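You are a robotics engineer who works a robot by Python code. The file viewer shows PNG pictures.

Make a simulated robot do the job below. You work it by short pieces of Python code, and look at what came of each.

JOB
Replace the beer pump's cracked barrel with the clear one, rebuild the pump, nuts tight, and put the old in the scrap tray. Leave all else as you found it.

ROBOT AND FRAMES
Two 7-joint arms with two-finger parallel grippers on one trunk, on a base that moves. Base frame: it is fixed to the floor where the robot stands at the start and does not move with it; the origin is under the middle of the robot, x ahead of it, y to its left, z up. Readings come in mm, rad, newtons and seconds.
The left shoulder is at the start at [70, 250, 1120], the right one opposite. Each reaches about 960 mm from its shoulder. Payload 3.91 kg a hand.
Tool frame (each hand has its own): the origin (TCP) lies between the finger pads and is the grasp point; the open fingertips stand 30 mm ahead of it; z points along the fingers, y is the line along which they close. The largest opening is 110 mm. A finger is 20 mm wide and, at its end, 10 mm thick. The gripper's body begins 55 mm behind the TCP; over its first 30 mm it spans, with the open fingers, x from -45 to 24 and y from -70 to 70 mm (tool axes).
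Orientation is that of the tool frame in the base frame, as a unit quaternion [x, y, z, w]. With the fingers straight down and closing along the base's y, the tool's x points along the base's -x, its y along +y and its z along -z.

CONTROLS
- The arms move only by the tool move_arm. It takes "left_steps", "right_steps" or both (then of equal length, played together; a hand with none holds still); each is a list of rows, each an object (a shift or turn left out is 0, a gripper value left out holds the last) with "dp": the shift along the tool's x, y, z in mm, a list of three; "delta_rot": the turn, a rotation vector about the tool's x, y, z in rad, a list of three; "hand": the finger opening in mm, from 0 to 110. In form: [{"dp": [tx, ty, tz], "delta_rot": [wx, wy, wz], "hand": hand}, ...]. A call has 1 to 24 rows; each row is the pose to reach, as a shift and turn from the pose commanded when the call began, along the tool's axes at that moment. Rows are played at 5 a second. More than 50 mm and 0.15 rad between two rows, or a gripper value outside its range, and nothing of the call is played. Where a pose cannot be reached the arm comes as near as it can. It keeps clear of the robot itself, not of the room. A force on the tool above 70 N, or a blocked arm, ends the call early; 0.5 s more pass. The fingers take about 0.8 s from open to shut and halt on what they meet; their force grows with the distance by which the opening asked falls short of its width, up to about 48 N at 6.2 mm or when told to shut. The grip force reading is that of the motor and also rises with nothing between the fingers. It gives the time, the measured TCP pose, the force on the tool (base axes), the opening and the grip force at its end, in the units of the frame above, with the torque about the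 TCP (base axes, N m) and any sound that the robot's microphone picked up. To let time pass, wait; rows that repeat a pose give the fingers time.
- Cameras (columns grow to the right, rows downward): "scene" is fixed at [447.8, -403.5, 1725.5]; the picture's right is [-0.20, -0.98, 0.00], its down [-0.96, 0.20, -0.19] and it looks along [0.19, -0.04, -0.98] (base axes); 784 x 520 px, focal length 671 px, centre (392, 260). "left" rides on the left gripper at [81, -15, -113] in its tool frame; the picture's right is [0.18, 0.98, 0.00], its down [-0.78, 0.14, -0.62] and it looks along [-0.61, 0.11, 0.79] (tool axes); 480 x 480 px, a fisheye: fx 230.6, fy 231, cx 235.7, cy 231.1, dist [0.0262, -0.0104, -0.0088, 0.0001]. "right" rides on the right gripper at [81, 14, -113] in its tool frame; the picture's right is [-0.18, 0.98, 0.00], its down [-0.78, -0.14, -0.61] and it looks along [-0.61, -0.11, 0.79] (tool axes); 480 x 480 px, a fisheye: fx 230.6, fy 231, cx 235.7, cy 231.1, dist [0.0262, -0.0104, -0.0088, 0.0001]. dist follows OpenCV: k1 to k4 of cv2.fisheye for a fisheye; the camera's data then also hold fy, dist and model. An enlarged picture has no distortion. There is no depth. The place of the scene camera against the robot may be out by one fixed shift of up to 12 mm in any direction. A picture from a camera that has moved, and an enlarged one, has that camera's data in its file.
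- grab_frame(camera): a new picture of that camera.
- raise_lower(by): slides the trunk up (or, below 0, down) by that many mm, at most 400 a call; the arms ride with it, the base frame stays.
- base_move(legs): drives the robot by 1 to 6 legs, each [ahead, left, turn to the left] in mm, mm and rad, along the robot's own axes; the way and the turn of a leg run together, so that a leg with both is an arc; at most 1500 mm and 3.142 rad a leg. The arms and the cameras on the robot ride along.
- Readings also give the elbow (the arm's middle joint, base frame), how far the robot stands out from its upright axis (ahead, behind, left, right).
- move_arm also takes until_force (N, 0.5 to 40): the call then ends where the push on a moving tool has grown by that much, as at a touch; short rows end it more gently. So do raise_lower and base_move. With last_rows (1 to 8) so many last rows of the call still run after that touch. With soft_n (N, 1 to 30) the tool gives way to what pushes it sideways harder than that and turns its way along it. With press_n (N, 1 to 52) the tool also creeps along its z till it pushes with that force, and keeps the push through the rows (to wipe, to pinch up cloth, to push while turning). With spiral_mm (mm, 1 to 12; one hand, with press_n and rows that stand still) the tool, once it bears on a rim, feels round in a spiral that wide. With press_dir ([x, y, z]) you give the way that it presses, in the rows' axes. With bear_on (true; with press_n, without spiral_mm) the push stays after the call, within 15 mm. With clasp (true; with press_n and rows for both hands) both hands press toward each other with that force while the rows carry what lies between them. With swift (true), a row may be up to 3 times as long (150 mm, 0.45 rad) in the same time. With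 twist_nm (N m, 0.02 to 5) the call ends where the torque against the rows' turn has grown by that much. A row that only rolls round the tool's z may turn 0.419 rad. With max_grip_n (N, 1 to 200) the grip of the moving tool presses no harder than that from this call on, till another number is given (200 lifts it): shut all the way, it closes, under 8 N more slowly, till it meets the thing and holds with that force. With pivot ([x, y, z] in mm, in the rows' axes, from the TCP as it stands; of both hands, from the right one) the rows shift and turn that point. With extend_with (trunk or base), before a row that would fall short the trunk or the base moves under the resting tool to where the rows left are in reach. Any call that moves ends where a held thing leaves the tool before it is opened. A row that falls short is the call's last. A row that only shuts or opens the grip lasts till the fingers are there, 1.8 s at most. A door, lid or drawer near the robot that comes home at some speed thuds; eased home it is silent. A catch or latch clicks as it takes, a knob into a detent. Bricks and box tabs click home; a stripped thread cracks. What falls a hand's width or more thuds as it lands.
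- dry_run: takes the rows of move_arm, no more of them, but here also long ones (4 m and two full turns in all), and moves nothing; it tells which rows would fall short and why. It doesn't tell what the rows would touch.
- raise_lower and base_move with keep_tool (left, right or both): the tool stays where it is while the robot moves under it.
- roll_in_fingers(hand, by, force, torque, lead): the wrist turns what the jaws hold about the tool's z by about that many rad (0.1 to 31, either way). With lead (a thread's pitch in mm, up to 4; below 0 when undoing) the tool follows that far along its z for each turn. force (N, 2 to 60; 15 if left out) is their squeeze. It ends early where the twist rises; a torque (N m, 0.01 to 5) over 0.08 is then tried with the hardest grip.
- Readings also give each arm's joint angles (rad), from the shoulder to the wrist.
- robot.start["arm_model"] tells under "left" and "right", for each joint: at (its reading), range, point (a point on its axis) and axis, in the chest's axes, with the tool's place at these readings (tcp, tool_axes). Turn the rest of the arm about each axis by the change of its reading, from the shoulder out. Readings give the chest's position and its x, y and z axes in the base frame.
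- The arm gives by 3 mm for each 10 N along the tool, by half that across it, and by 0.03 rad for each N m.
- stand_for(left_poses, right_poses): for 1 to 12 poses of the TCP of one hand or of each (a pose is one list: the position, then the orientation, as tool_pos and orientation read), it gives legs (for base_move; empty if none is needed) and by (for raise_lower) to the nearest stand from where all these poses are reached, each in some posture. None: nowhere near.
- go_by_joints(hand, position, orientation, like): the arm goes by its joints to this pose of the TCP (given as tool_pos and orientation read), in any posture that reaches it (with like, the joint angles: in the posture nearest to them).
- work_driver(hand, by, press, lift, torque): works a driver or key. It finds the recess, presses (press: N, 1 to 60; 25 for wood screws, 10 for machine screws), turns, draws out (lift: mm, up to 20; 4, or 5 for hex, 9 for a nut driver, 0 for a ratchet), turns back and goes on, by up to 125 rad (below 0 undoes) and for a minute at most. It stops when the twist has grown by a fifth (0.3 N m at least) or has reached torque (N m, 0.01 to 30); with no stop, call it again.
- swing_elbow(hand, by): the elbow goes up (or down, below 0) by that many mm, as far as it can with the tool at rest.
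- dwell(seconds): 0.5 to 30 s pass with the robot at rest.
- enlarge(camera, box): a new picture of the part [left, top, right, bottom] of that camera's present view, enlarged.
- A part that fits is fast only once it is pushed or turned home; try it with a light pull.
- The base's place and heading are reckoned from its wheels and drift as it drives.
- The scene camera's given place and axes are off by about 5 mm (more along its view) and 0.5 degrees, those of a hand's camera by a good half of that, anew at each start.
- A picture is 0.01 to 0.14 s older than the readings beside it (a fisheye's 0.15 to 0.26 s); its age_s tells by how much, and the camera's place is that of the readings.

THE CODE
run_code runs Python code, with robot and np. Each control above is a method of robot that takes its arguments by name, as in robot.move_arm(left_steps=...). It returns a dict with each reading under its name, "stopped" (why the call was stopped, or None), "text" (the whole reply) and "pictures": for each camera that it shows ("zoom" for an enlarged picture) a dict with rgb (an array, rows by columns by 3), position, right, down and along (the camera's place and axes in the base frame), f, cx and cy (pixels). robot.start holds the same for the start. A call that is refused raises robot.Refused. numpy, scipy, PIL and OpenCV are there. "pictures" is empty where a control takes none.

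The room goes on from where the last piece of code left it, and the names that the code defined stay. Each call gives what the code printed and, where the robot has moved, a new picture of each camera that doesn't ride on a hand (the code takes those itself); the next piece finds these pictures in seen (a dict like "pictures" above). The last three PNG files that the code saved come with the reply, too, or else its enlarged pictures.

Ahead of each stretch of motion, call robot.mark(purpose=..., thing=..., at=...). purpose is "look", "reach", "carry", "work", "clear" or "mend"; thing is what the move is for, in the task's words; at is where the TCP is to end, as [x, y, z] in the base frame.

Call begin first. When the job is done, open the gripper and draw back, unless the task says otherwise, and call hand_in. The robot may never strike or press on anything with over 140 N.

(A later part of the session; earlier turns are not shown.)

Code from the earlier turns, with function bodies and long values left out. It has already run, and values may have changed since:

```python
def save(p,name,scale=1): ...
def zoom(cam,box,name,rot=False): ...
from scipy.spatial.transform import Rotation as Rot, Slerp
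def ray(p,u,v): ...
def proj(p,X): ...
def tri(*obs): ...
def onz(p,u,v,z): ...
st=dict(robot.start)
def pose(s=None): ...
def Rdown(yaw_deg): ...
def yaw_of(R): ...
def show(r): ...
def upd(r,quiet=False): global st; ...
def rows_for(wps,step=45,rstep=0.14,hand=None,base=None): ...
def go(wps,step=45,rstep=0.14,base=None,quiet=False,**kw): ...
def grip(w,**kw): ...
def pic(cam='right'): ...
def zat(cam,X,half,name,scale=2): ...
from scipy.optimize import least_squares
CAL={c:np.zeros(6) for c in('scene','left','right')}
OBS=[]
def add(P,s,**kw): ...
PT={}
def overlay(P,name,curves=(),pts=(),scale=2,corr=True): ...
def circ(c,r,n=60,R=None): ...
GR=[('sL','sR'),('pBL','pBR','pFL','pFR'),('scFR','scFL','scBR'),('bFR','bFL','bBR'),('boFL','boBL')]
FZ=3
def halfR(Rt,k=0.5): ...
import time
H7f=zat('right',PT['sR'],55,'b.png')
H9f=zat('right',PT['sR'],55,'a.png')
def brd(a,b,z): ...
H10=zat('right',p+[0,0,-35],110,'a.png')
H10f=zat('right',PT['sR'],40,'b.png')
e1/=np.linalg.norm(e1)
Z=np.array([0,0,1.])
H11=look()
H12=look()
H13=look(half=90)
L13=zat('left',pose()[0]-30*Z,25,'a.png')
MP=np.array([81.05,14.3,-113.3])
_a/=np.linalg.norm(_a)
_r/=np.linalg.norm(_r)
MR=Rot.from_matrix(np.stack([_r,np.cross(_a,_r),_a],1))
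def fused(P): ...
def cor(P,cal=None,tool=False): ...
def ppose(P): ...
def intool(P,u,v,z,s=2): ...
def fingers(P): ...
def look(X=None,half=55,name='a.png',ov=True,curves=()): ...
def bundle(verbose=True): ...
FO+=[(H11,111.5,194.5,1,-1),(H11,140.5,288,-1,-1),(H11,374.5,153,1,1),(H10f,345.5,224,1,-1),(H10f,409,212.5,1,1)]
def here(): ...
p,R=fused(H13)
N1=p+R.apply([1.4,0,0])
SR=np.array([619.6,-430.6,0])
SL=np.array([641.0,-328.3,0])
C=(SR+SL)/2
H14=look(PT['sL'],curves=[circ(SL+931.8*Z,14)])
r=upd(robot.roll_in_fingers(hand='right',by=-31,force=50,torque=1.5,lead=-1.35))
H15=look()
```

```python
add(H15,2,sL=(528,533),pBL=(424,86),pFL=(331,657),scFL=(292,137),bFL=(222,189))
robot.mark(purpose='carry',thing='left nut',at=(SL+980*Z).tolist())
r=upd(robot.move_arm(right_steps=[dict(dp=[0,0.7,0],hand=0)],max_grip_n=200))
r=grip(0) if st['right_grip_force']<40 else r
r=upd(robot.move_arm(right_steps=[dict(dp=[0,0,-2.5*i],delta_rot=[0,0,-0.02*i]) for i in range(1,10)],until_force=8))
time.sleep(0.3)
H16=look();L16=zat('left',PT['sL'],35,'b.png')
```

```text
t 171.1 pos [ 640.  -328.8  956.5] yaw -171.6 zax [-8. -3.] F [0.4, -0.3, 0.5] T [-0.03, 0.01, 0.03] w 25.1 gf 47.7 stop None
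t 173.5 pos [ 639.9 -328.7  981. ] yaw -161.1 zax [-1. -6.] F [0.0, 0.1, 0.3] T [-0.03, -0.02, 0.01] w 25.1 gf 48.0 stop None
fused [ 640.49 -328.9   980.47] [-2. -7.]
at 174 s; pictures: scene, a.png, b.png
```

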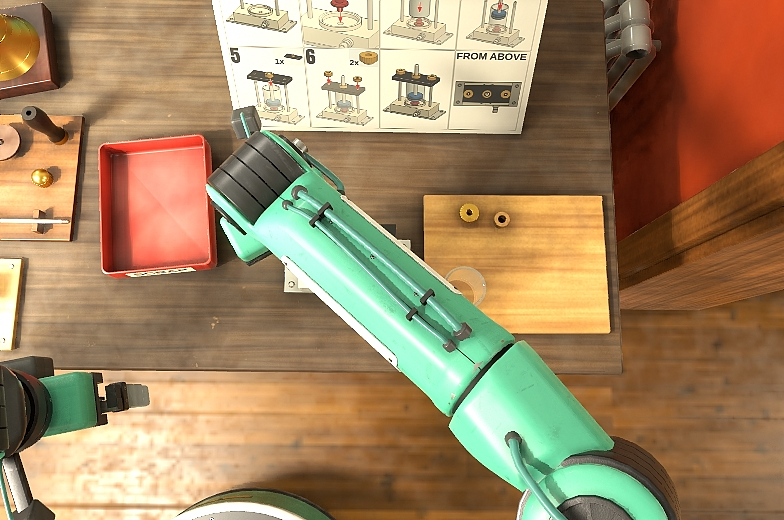

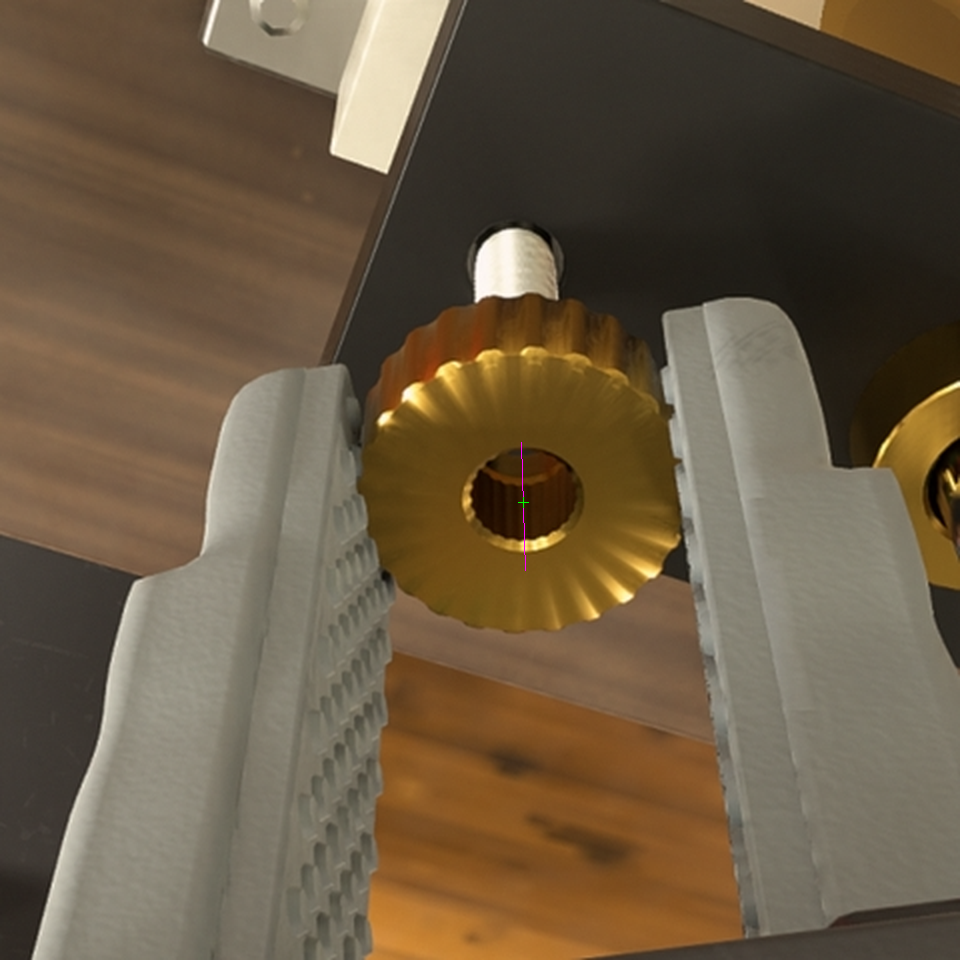

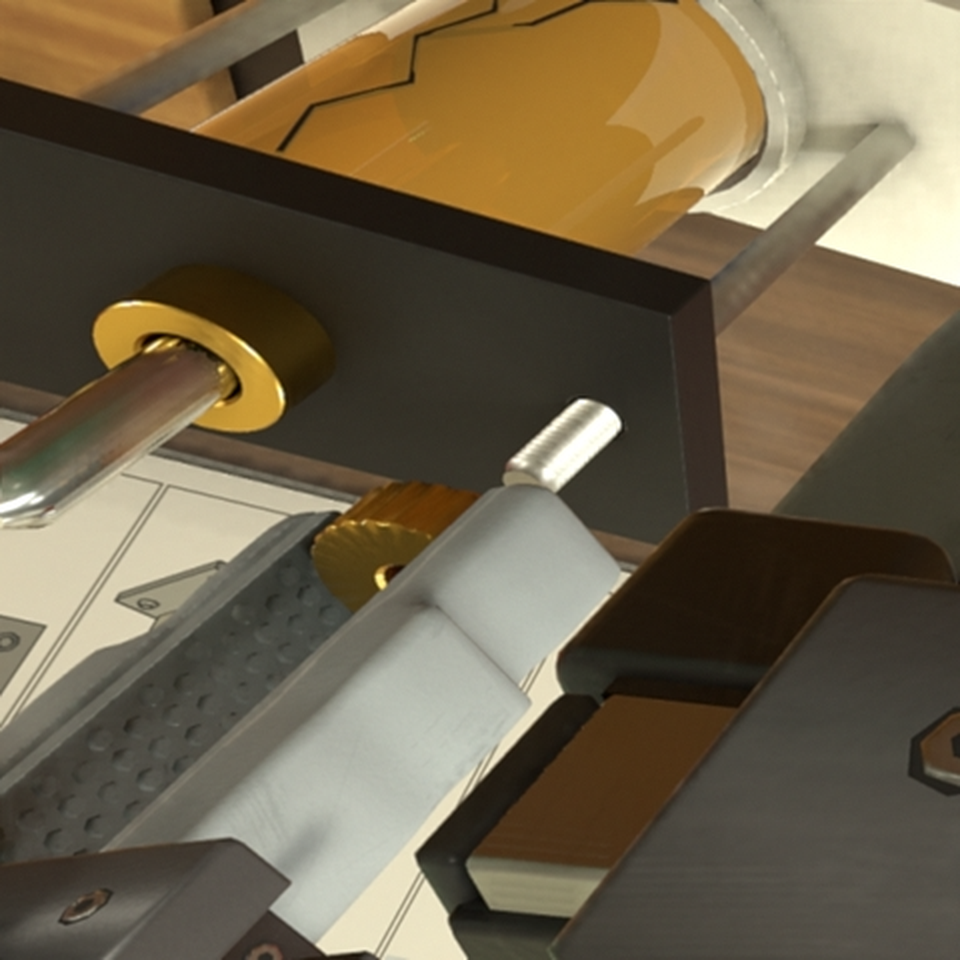

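```python
N2=brd(168,158,823)
robot.mark(purpose='carry',thing='left nut',at=N2.tolist())
p,R=fused(H16)
r=go([(p+[8,0,35],Rdown(191)),([665,-410,1020],Rdown(168)),([660,-545,990],Rdown(137)),(N2+[2,15,95],Rdown(107)),(N2+[0,0,10],Rdown(78),None,28)],base=(p,R))
r=go([(N2+[0,0,-8],None,None,1.3)],until_force=3)
time.sleep(0.3)
H17=look(half=90)
```

```text
t 177.2 pos [ 647.3 -653.2  849.7] yaw 83.8 zax [5. 7.] F [0.1, 1.2, -0.5] T [0.02, -0.02, 0.05] w 25.1 gf 48.1 stop None
Traceback (most recent call last):
  File "code31", line 6, in <module>
    r=go([(N2+[0,0,-8],None,None,1.3)],until_force=3)
  File "code8", line 37, in go
    assert len(rows)<=24,len(rows)
           ^^^^^^^^^^^^^
AssertionError: 27
at 177 s; pictures: scene
```

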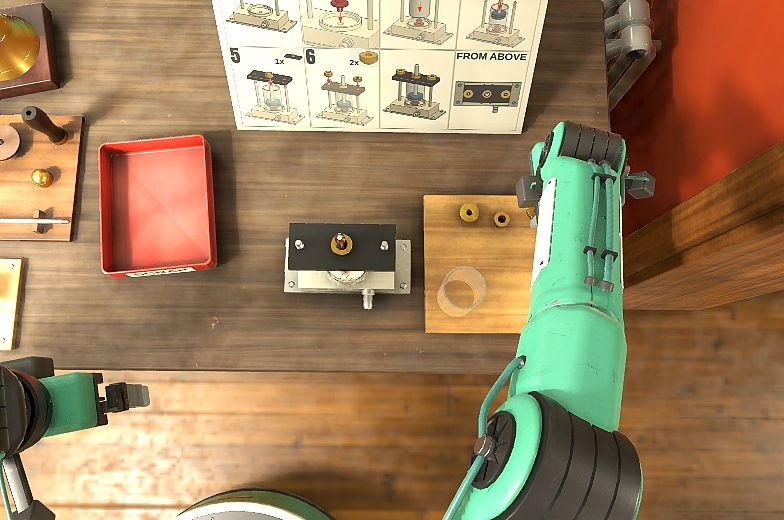

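```python
print(st['text'])
g=robot.grab_frame(camera='right');print({k:v for k,v in g.items() if k!='pictures'})
r=upd(robot.dwell(seconds=0.5));print(N2)
```

```text
clock: 177.2
left_tool_pos: [491.9, -96.3, 1055.5]
left_orientation: [0.0, 1.0, 0.0, -0.002]
left_ft_force: [0.1, 0.3, 0.2]
left_torque: [0.04, -0.03, 0.01]
left_grip_width: 110.0
left_grip_force: 0.0
left_joint angles: [1.674, 0.089, -1.347, 1.637, -1.454, 1.794, -1.569]
left_elbow: [469.8, 265.5, 1162.7]
right_tool_pos: [647.3, -653.2, 849.7]
right_orientation: [-0.668, 0.744, 0.001, 0.004]
right_ft_force: [0.1, 1.2, -0.5]
right_torque: [0.02, -0.02, 0.05]
right_grip_width: 25.1
right_grip_force: 48.1
right_joint angles: [-1.138, 2.466, -0.028, 0.946, 2.861, -0.983, -1.943]
right_elbow: [360.0, -501.1, 1230.7]
right hand out of reach, approached as far as the arm can: row 16 (row 16: joint 1, 5 at its end (1 is at the shoulder); short by 18.0 mm and 0.105 rad)
right joints allow a turn about the tool's z of: [4.887, -1.047]
trunk travel left (down, up): [-554.0, 386.0]
robot x, y, heading: [-0.5, -1.8, -0.002]
stands out: [706.0, 290.0, 326.0, 760.0]
chest position: [3.9, -2.1, 1118.7]
chest axes: [[1.0, -0.0002, -0.0041], [0.0002, 1.0, 0.0023], [0.0041, -0.0023, 1.0]]
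{'stopped': None, 'text': 'taken', 'taken': ''}
t 177.7 pos [ 648.2 -653.7  848.1] yaw 83.8 zax [3. 5.] F [1.1, 0.5, -1.2] T [0.0, -0.03, -0.03] w 25.1 gf 48.1 stop None
[ 649.08 -656.36  823.  ]
at 178 s; pictures: scene
```

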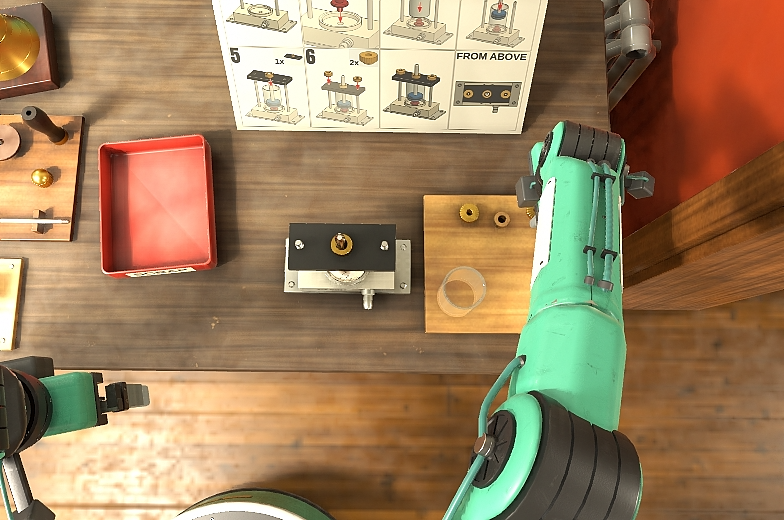

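```python
KNOWN=('clock','left_','right_','right joints allow','trunk travel','robot x','stands out','chest')
def upd(r,quiet=False):
    global st
    st=r
    if not quiet: show(r)
    for l in r['text'].split('\n'):
        if not l.startswith(KNOWN) and not l.startswith('stopped'): print('  >>',l)
    return r
def dry(wps,base=None):
    return robot.dry_run(right_steps=rows_for(wps,1000,3,base=base))['text']
print(robot.dry_run(right_steps=[dict(dp=[0,0,0])])['text'])
for a,b,z in((168,158,815),(168,150,815),(125,140,815),(120,110,815),(45,175,812),(45,160,812),(110,160,930),(110,200,930)):
    print(a,b,z,dry([(brd(a,b,z+40),Rdown(78)),(brd(a,b,z),Rdown(78))]))
```

```text
every row is in reach
168 158 815 right hand would fall short: row 2 (row 2: joint 1, 5 at its end (1 is at the shoulder); short by 31.0 mm and 0.0 rad; another posture of the arm reaches the last pose; with extend_with the robot looks for a place from which the rows are in reach)
168 150 815 right hand would fall short: row 2 (row 2: joint 1, 5 at its end (1 is at the shoulder); short by 29.0 mm and 0.0 rad; another posture of the arm reaches the last pose; with extend_with the robot looks for a place from which the rows are in reach)
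125 140 815 every row is in reach
120 110 815 every row is in reach
45 175 812 every row is in reach
45 160 812 every row is in reach
110 160 930 every row is in reach
110 200 930 every row is in reach
at 178 s; pictures: scene
```

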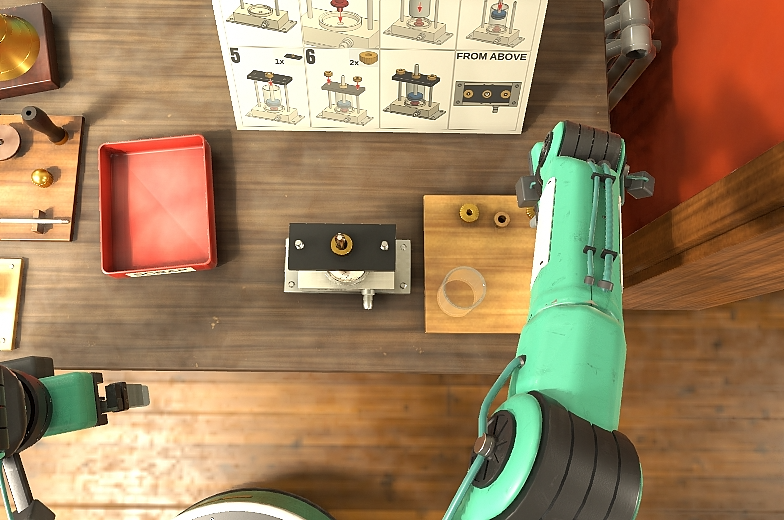

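```python
N2=brd(122,140,823)
robot.mark(purpose='carry',thing='left nut',at=N2.tolist())
r=go([(N2+[0,0,10],Rdown(79),None,20)],base=here())
r=go([(pose()[0]+[0,0,-18],None,None,1.3)],until_force=3)
time.sleep(0.3)
H17=look(half=90);print(st['right_joint angles'])
```

```text
t 178.7 pos [ 606.3 -630.5  834.6] yaw 79.0 zax [-3. -3.] F [0.1, -0.6, 0.2] T [-0.01, 0.02, 0.02] w 25.1 gf 47.9 stop None
t 181.0 pos [ 606.6 -629.7  825.3] yaw 79.1 zax [-4. -1.] F [-0.4, -0.4, -0.4] T [0.03, 0.0, 0.01] w 25.1 gf 47.7 stop stopped in row 9 (right hand): the force on the tool changed by as much as was asked; the commanded pose now lies on the row's line, as far along as the tool got
fused [ 607.12 -629.59  824.59] [-4. -1.]
[-1.059, 2.281, 0.197, 1.182, 2.403, -0.923, -1.592]
at 181 s; pictures: scene, a.png
```

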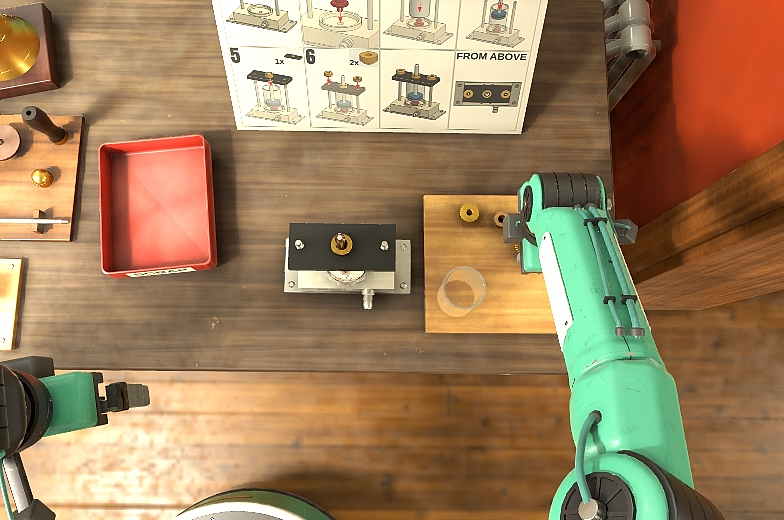

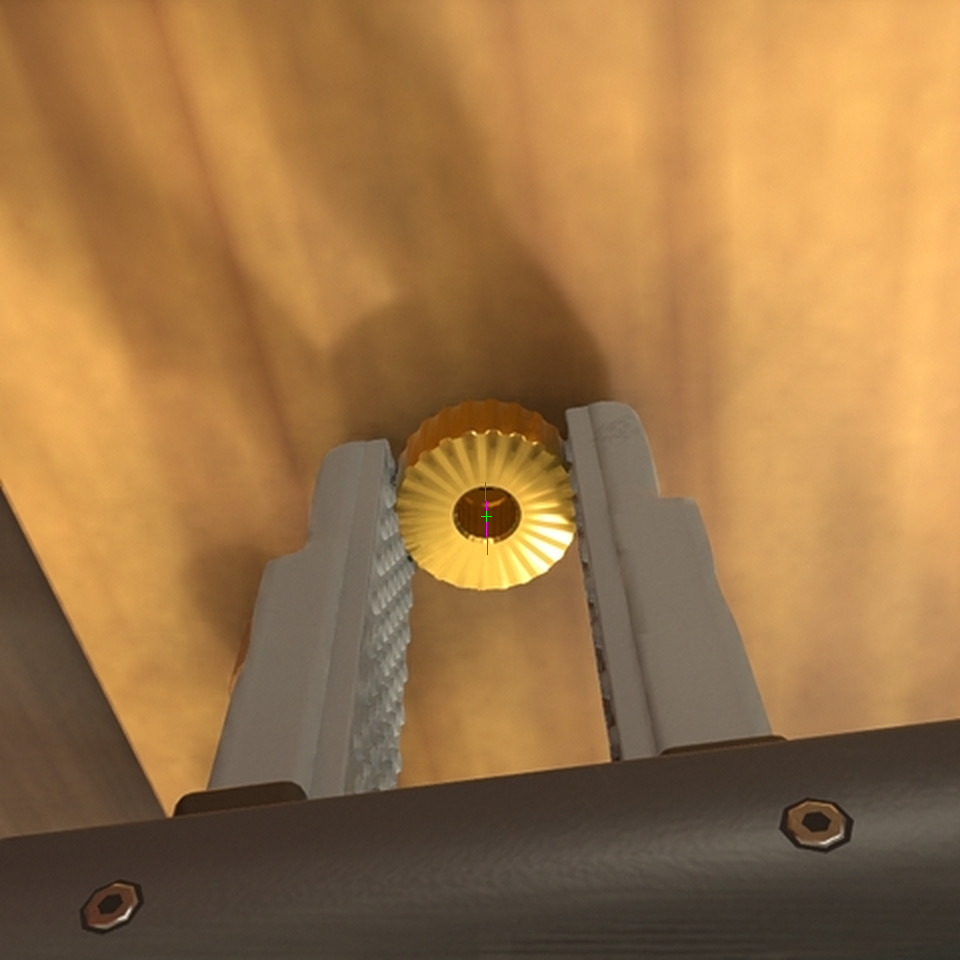

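```python
p,R=fused(H17);N2=p+R.apply([0.8,0,0])
robot.mark(purpose='clear',thing='left nut',at=(N2+50*Z).tolist())
r=grip(42)
YP=78.2;RP=Rdown(YP)
robot.mark(purpose='reach',thing='top plate',at=(C+936*Z).tolist())
r=go([(p+40*Z,R,None,20),([610,-605,940],RP,76),([618,-530,1005],RP,76),(C+[-2,-20,1012],RP,76),(C+1000*Z,RP,76,20),(C+962*Z,RP,76,14)],base=(p,R))
time.sleep(0.3)
H18=look(C+925*Z,half=115,curves=[np.array([PT[k] for k in('pBL','pBR','pFR','pFL','pBL')])]);print(st['right_joint angles'])
```

```text
t 181.9 pos [ 606.4 -630.1  825.2] yaw 79.1 zax [-6.  1.] F [0.0, -0.4, 0.3] T [0.03, -0.02, 0.01] w 41.8 gf 0.1 stop None
t 185.3 pos [ 631.6 -381.4  959. ] yaw 78.3 zax [0. 0.] F [0.8, -0.1, 0.2] T [0.03, 0.0, 0.01] w 76.2 gf 0.0 stop None
fused [ 631.29 -380.62  959.64] [-0. -0.]
[-0.883, 2.395, 0.576, 1.574, 2.103, -1.141, -0.908]
at 185 s; pictures: scene, a.png
```

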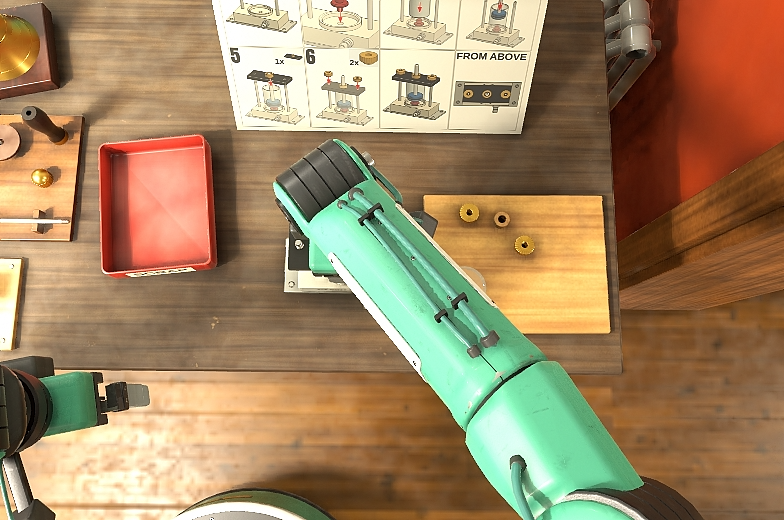

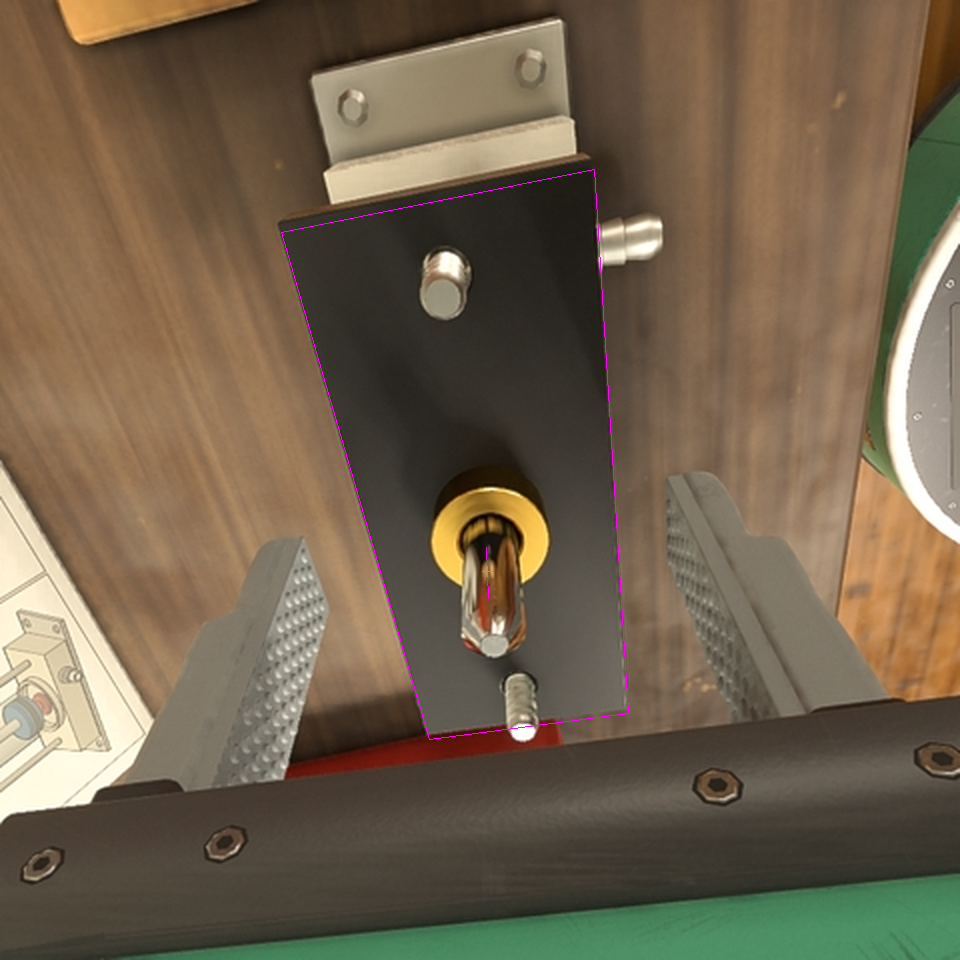

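```python
add(H18,2,sR=(443,298),sL=(523,732),rod=(493,645),pBR=(280,230),pFR=(595,168),pBL=(429,737),pFL=(629,711),scBR=(352,107),scFR=(531,68),bBR=(311,73),bFR=(564,19))
r=go([(C+935*Z,RP,None,8)],base=fused(H18))
r=grip(0)
time.sleep(0.3)
H19=look(C+925*Z,half=115,ov=False);L19=zat('left',C+915*Z,45,'b.png')
```

```text
t 186.5 pos [ 629.  -378.4  937.5] yaw 78.3 zax [0. 0.] F [-0.2, 0.2, 0.5] T [-0.01, -0.03, -0.02] w 76.2 gf 0.1 stop None
t 187.5 pos [ 628.8 -378.5  937.6] yaw 78.3 zax [ 1. -2.] F [2.6, -1.6, 1.4] T [-0.06, 0.0, 0.01] w 57.7 gf 47.9 stop None
fused [ 628.91 -377.58  937.35] [ 1. -0.]
at 188 s; pictures: scene, a.png, b.png
```

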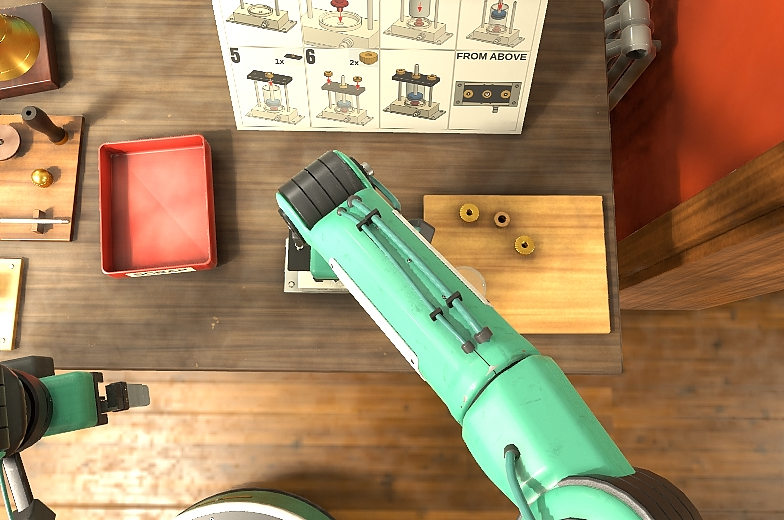

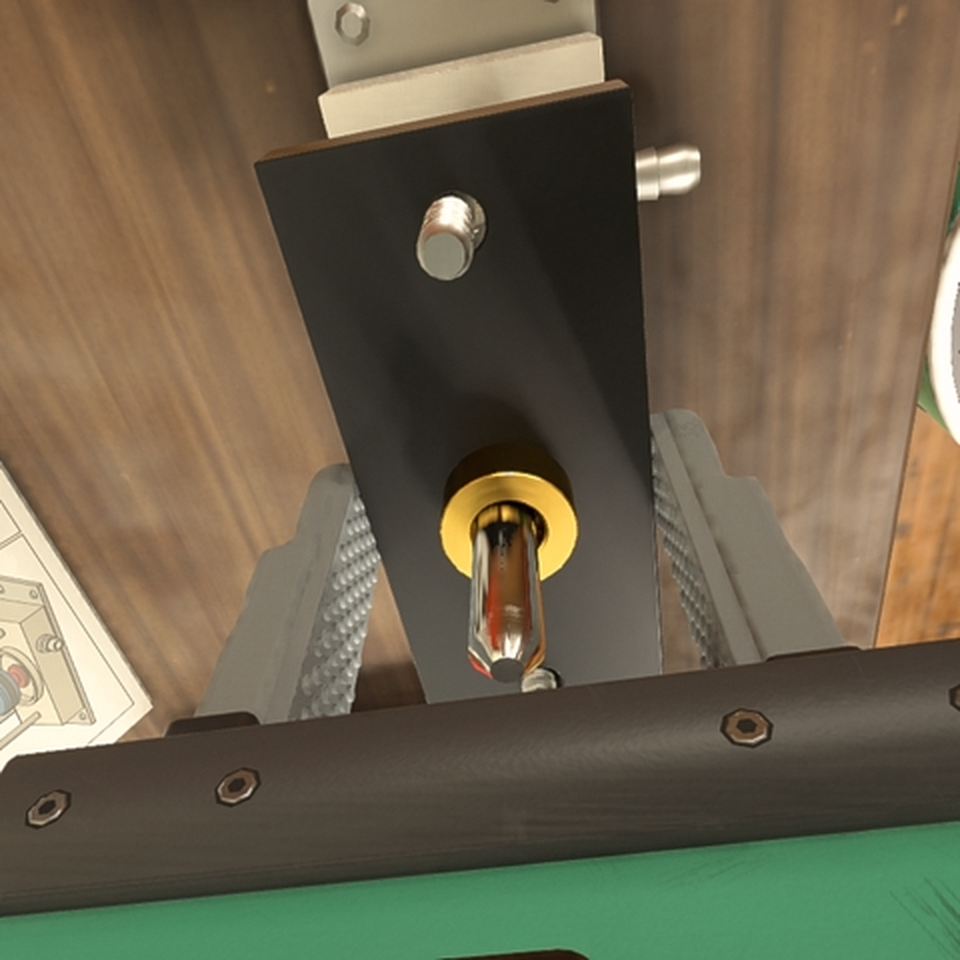

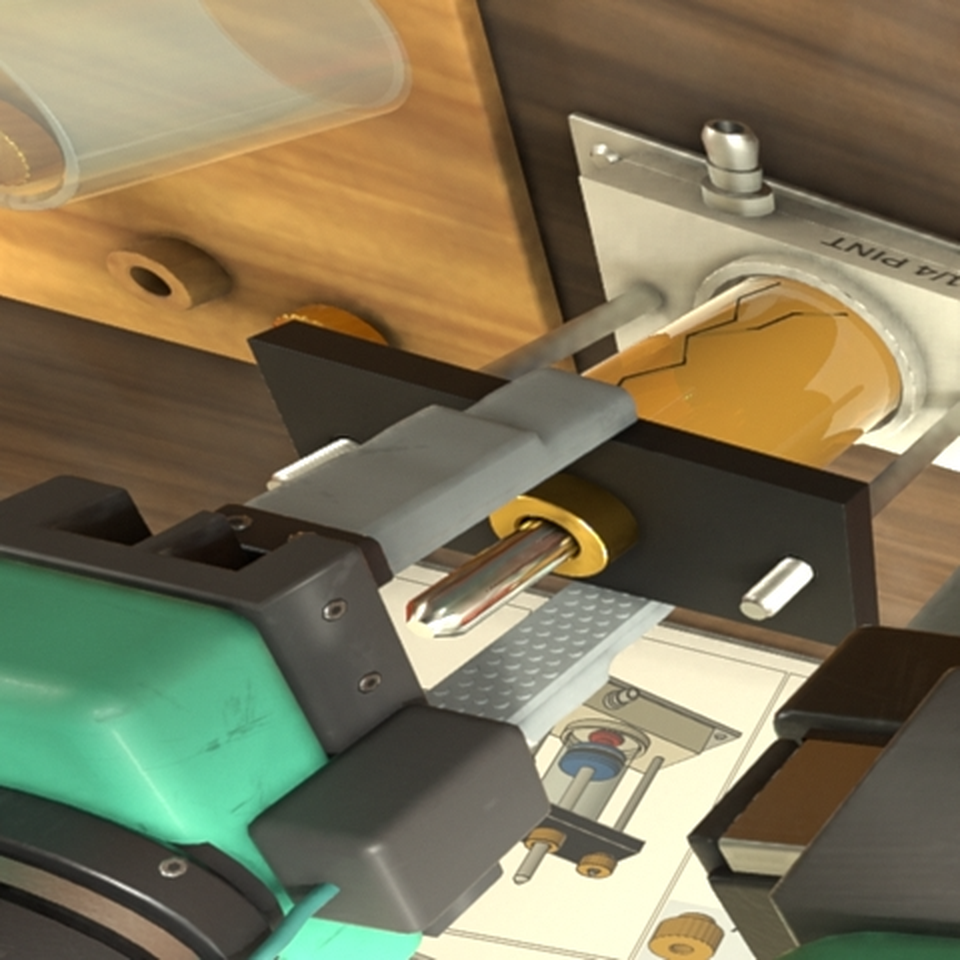

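```python
robot.mark(purpose='carry',thing='top plate',at=(C+1018*Z).tolist())
p,R=fused(H19);PLG=(p,R)
r=go([(p+1.3*e1+3*Z,R,None,3),(p+1.3*e1+80*Z,R,None,4.5)],base=(p,R),until_force=12)
time.sleep(0.3)
H20=look(C+1000*Z,half=115,ov=False);L20=zat('left',C+945*Z,45,'b.png')
```

```text
t 191.9 pos [ 630.5 -378.4 1016.3] yaw 78.3 zax [2. 1.] F [-0.7, -0.9, -1.3] T [0.02, -0.05, 0.03] w 57.7 gf 47.9 stop None
fused [ 630.77 -377.94 1015.98] [2. 1.]
at 192 s; pictures: scene, a.png, b.png
```

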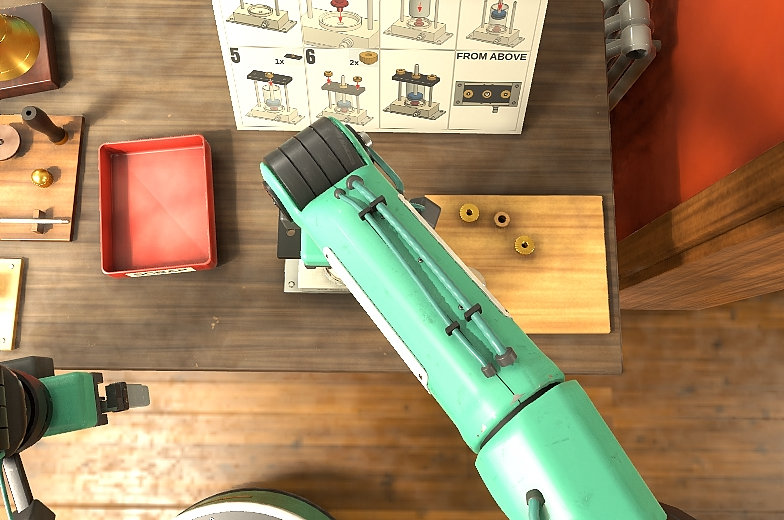

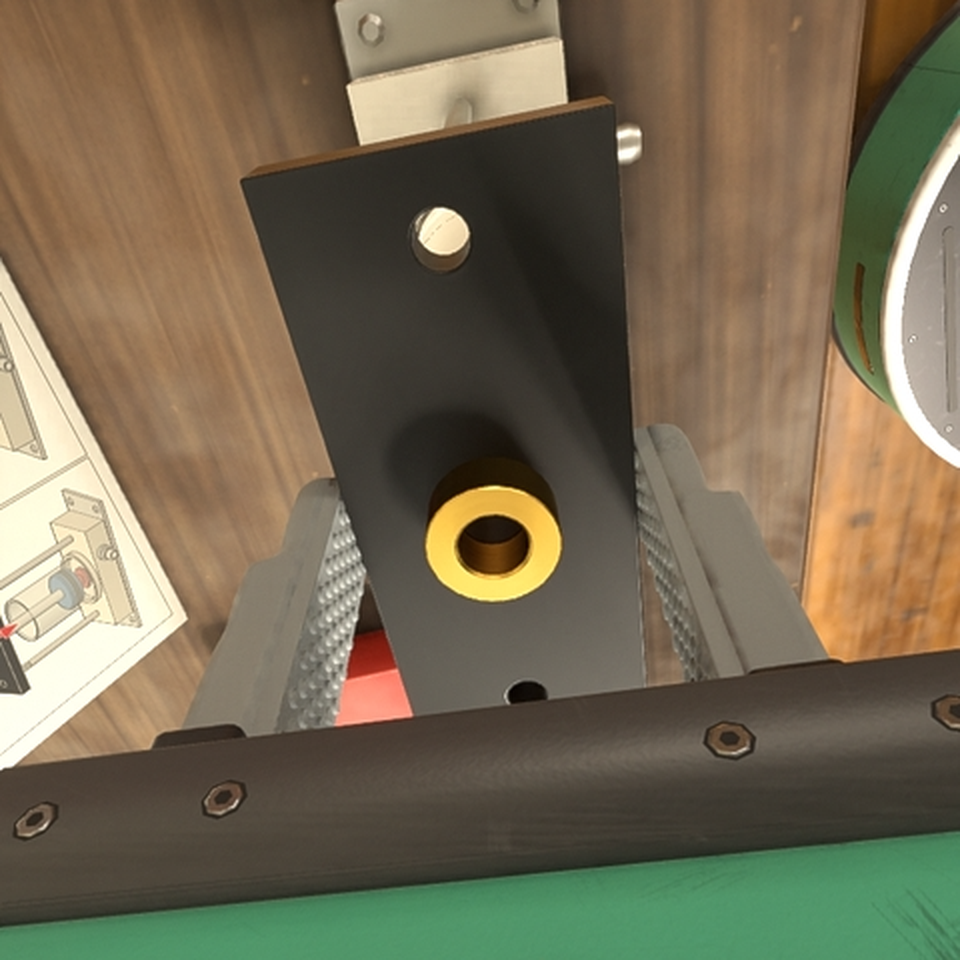

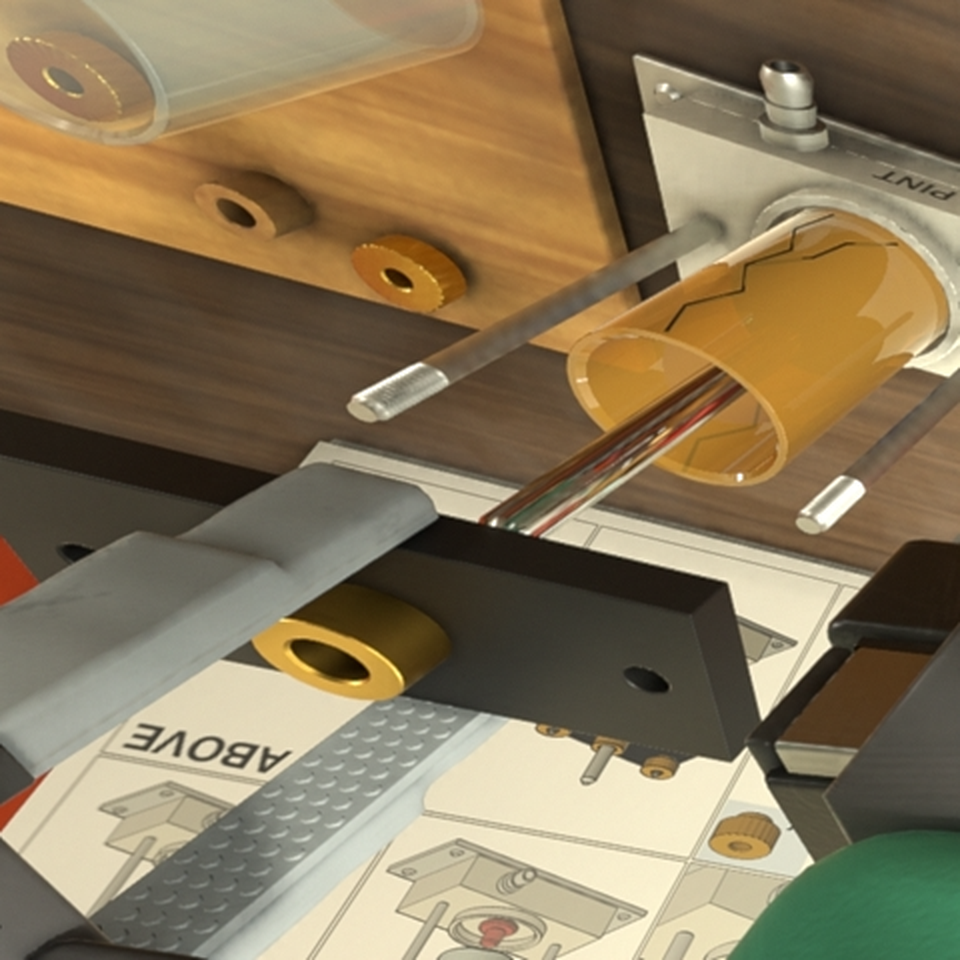

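```python
uv=proj(cor(L20),PT['rod'])[0]*2;print(uv);assert np.linalg.norm(uv-[495,535])<25
PL=brd(45,178,821)
robot.mark(purpose='carry',thing='top plate',at=PL.tolist())
p,R=fused(H20)
w=[(p+[-25,-80,4],RP),(PL+[18,50,150],RP),(PL+[3,8,110],RP),(PL+10*Z,RP,None,34)]
t=dry(w,(p,R));print(t);assert 'every' in t
r=go(w,base=(p,R))
r=go([(pose()[0]+[0,0,-18],None,None,1.3)],until_force=3)
time.sleep(0.3)
H21=look(half=115,ov=False)
```

```text
[496.08 539.78]
every row is in reach
t 194.6 pos [ 523.4 -653.4  831.4] yaw 77.9 zax [-0. -3.] F [-0.2, -0.7, -1.2] T [-0.03, 0.04, 0.02] w 57.7 gf 48.1 stop None
t 197.4 pos [ 524.1 -654.   821. ] yaw 77.8 zax [ 1. -2.] F [-0.2, -0.1, -0.3] T [0.05, -0.01, -0.02] w 57.7 gf 48.1 stop stopped in row 12 (right hand): the force on the tool changed by as much as was asked; the commanded pose now lies on the row's line, as far along as the tool got
fused [ 523.96 -652.93  821.51] [ 1. -1.]
at 197 s; pictures: scene, a.png
```

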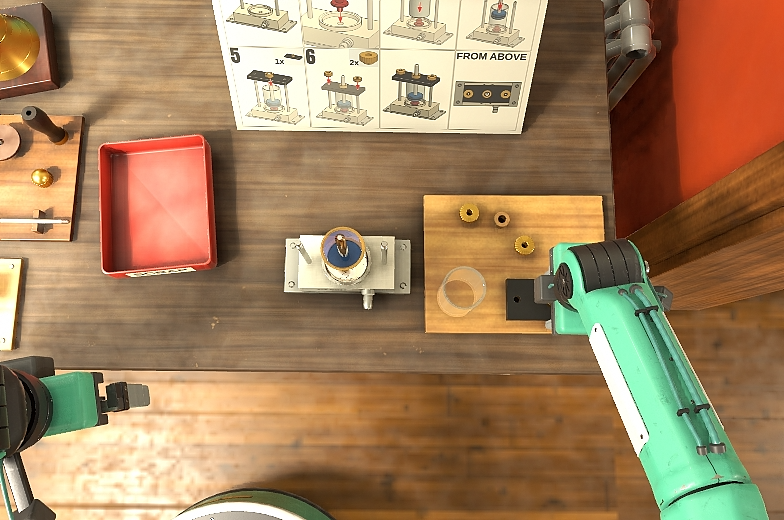

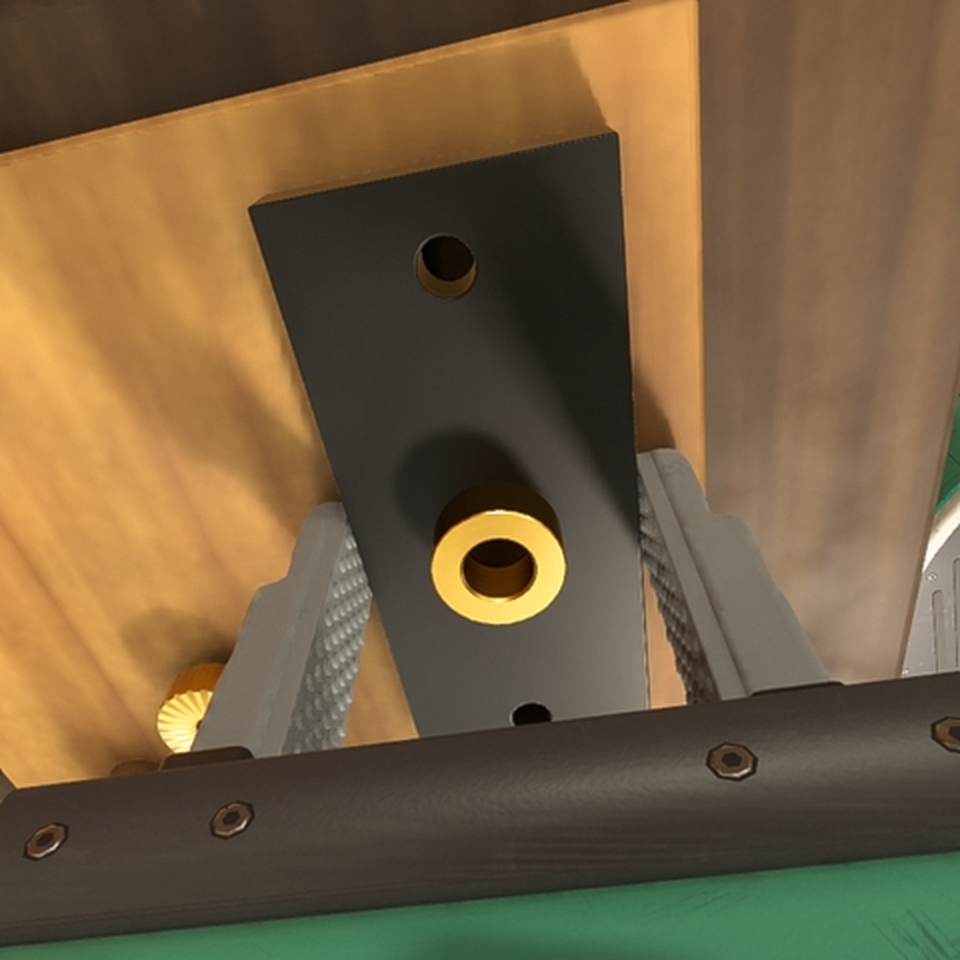

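```python
PLB=fused(H21)
SP3=zoom('scene',[290,215,400,305],'x.jpg');SP3['cam']='scene';SP3['st']=st
overlay(SP3,'a.png',[circ(C+905*Z,28),circ(C+905*Z,25)],[PT['rod'],PT['sL'],PT['sR']],scale=2)
L21=zat('left',C+880*Z,45,'b.png');overlay(L21,'b.png',[circ(C+905*Z,28),circ(C+812*Z,33)],[PT['rod'],PT['sL'],PT['sR']])
```

```text
at 197 s; pictures: a.png, b.png
```

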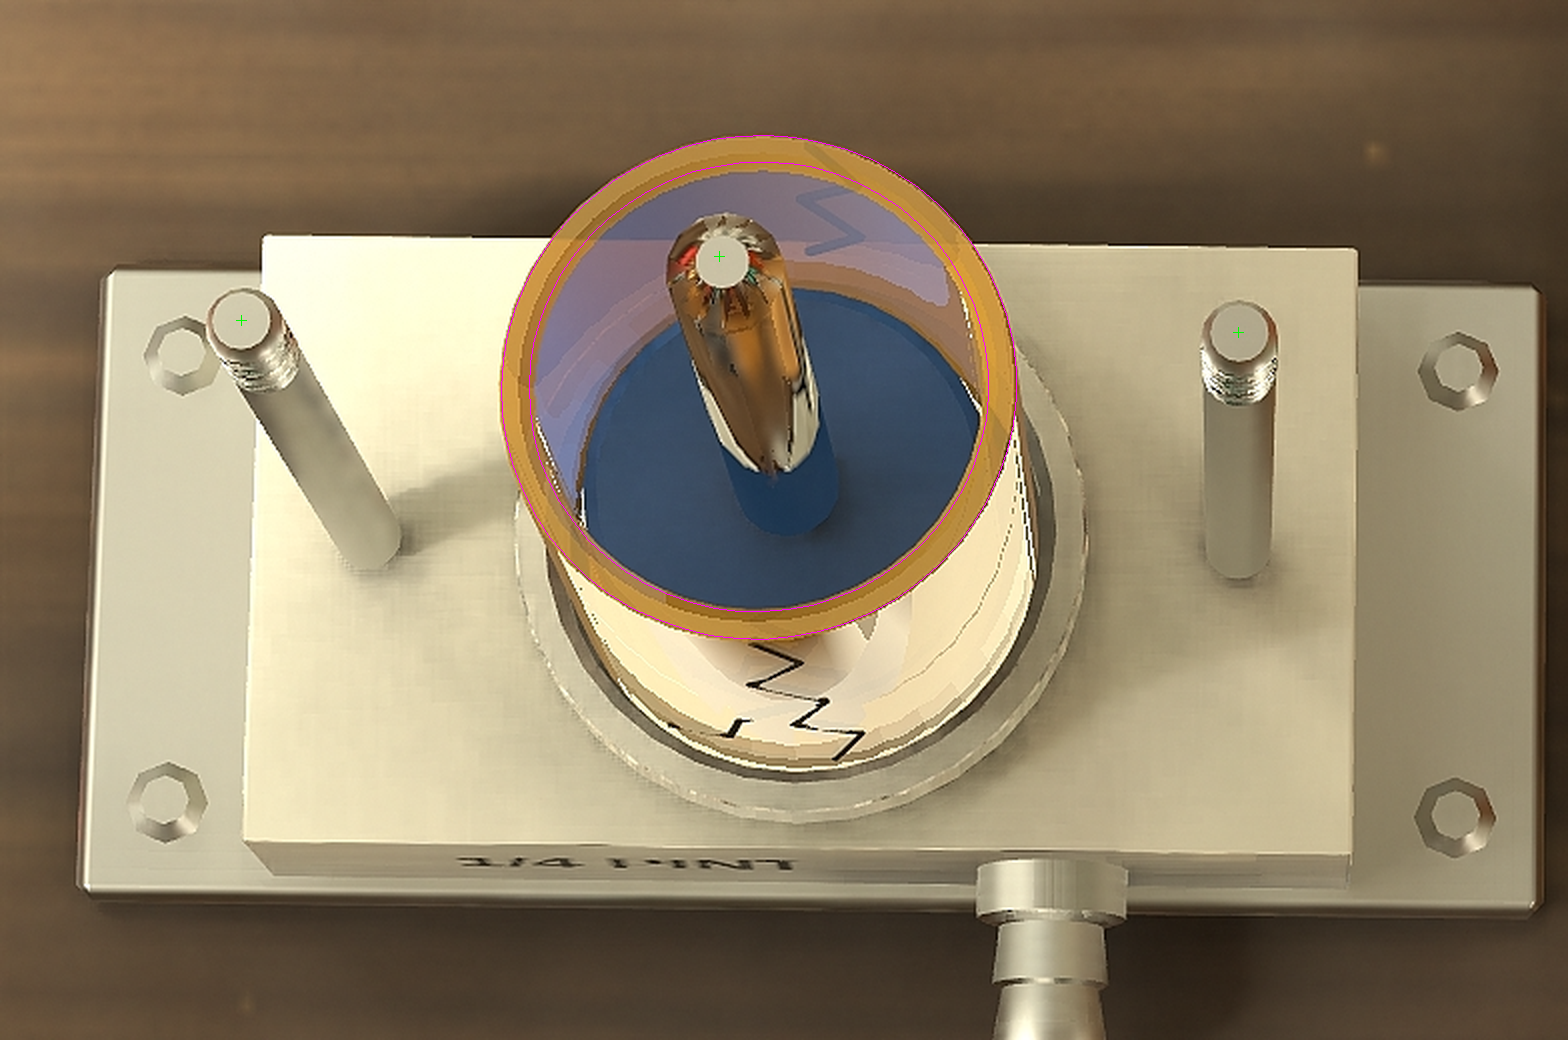

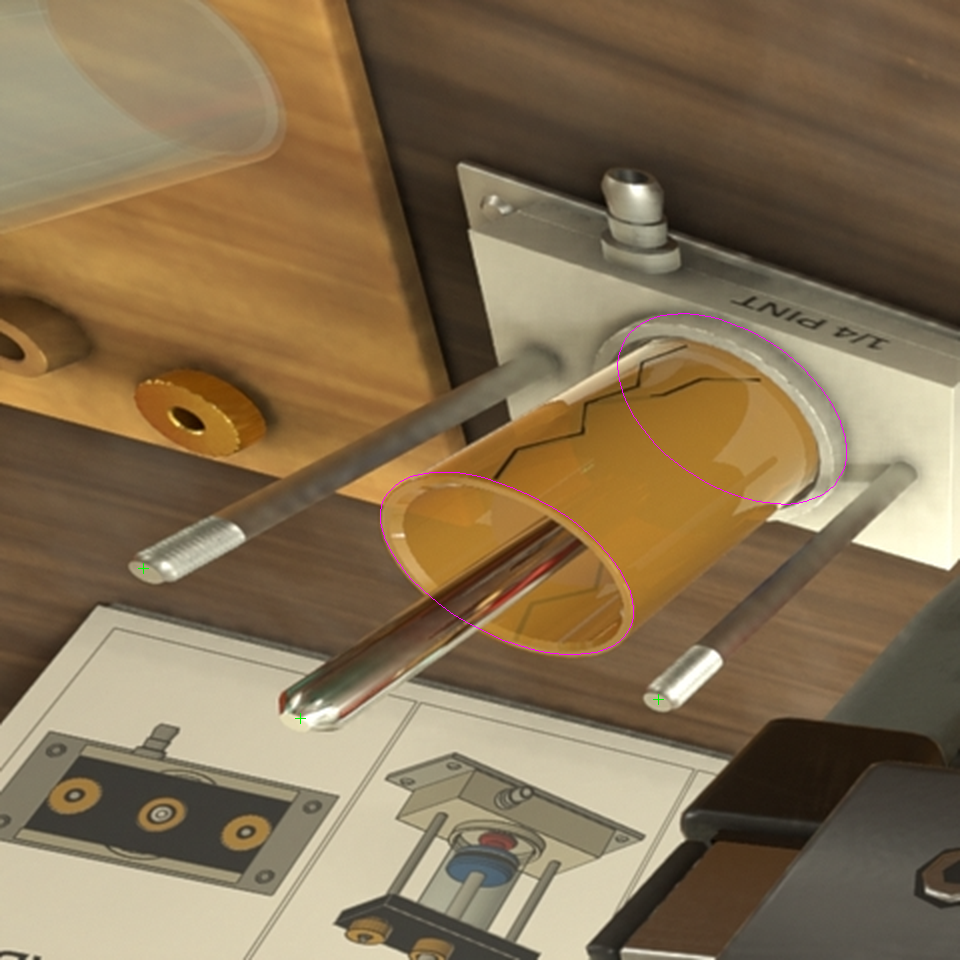

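```python
p,R=PLB
robot.mark(purpose='clear',thing='top plate',at=(p+50*Z).tolist())
r=grip(74)
robot.mark(purpose='reach',thing='piston rod',at=(C+950*Z).tolist())
r=go([(p+40*Z,R,None,20),(p+[10,25,125],RP),([575,-530,1005],RP,36),(C+[-6,-16,1015],RP,36),(C+1003*Z,RP,36,20),(C+949*Z,RP,36,12)],base=(p,R))
time.sleep(0.3)
H22=look(C+930*Z,half=80,curves=[circ(C+905*Z,28)])
```

```text
t 198.0 pos [ 524.8 -653.1  820.9] yaw 77.8 zax [0. 0.] F [-0.1, 0.2, 0.5] T [-0.02, -0.01, 0.02] w 73.5 gf 0.0 stop None
t 202.0 pos [ 628.9 -379.4  946.8] yaw 78.6 zax [2. 1.] F [-0.3, -0.3, -0.4] T [0.01, -0.02, 0.02] w 35.6 gf 0.2 stop None
fused [ 628.94 -378.18  946.86] [1. 1.]
at 202 s; pictures: scene, a.png
```

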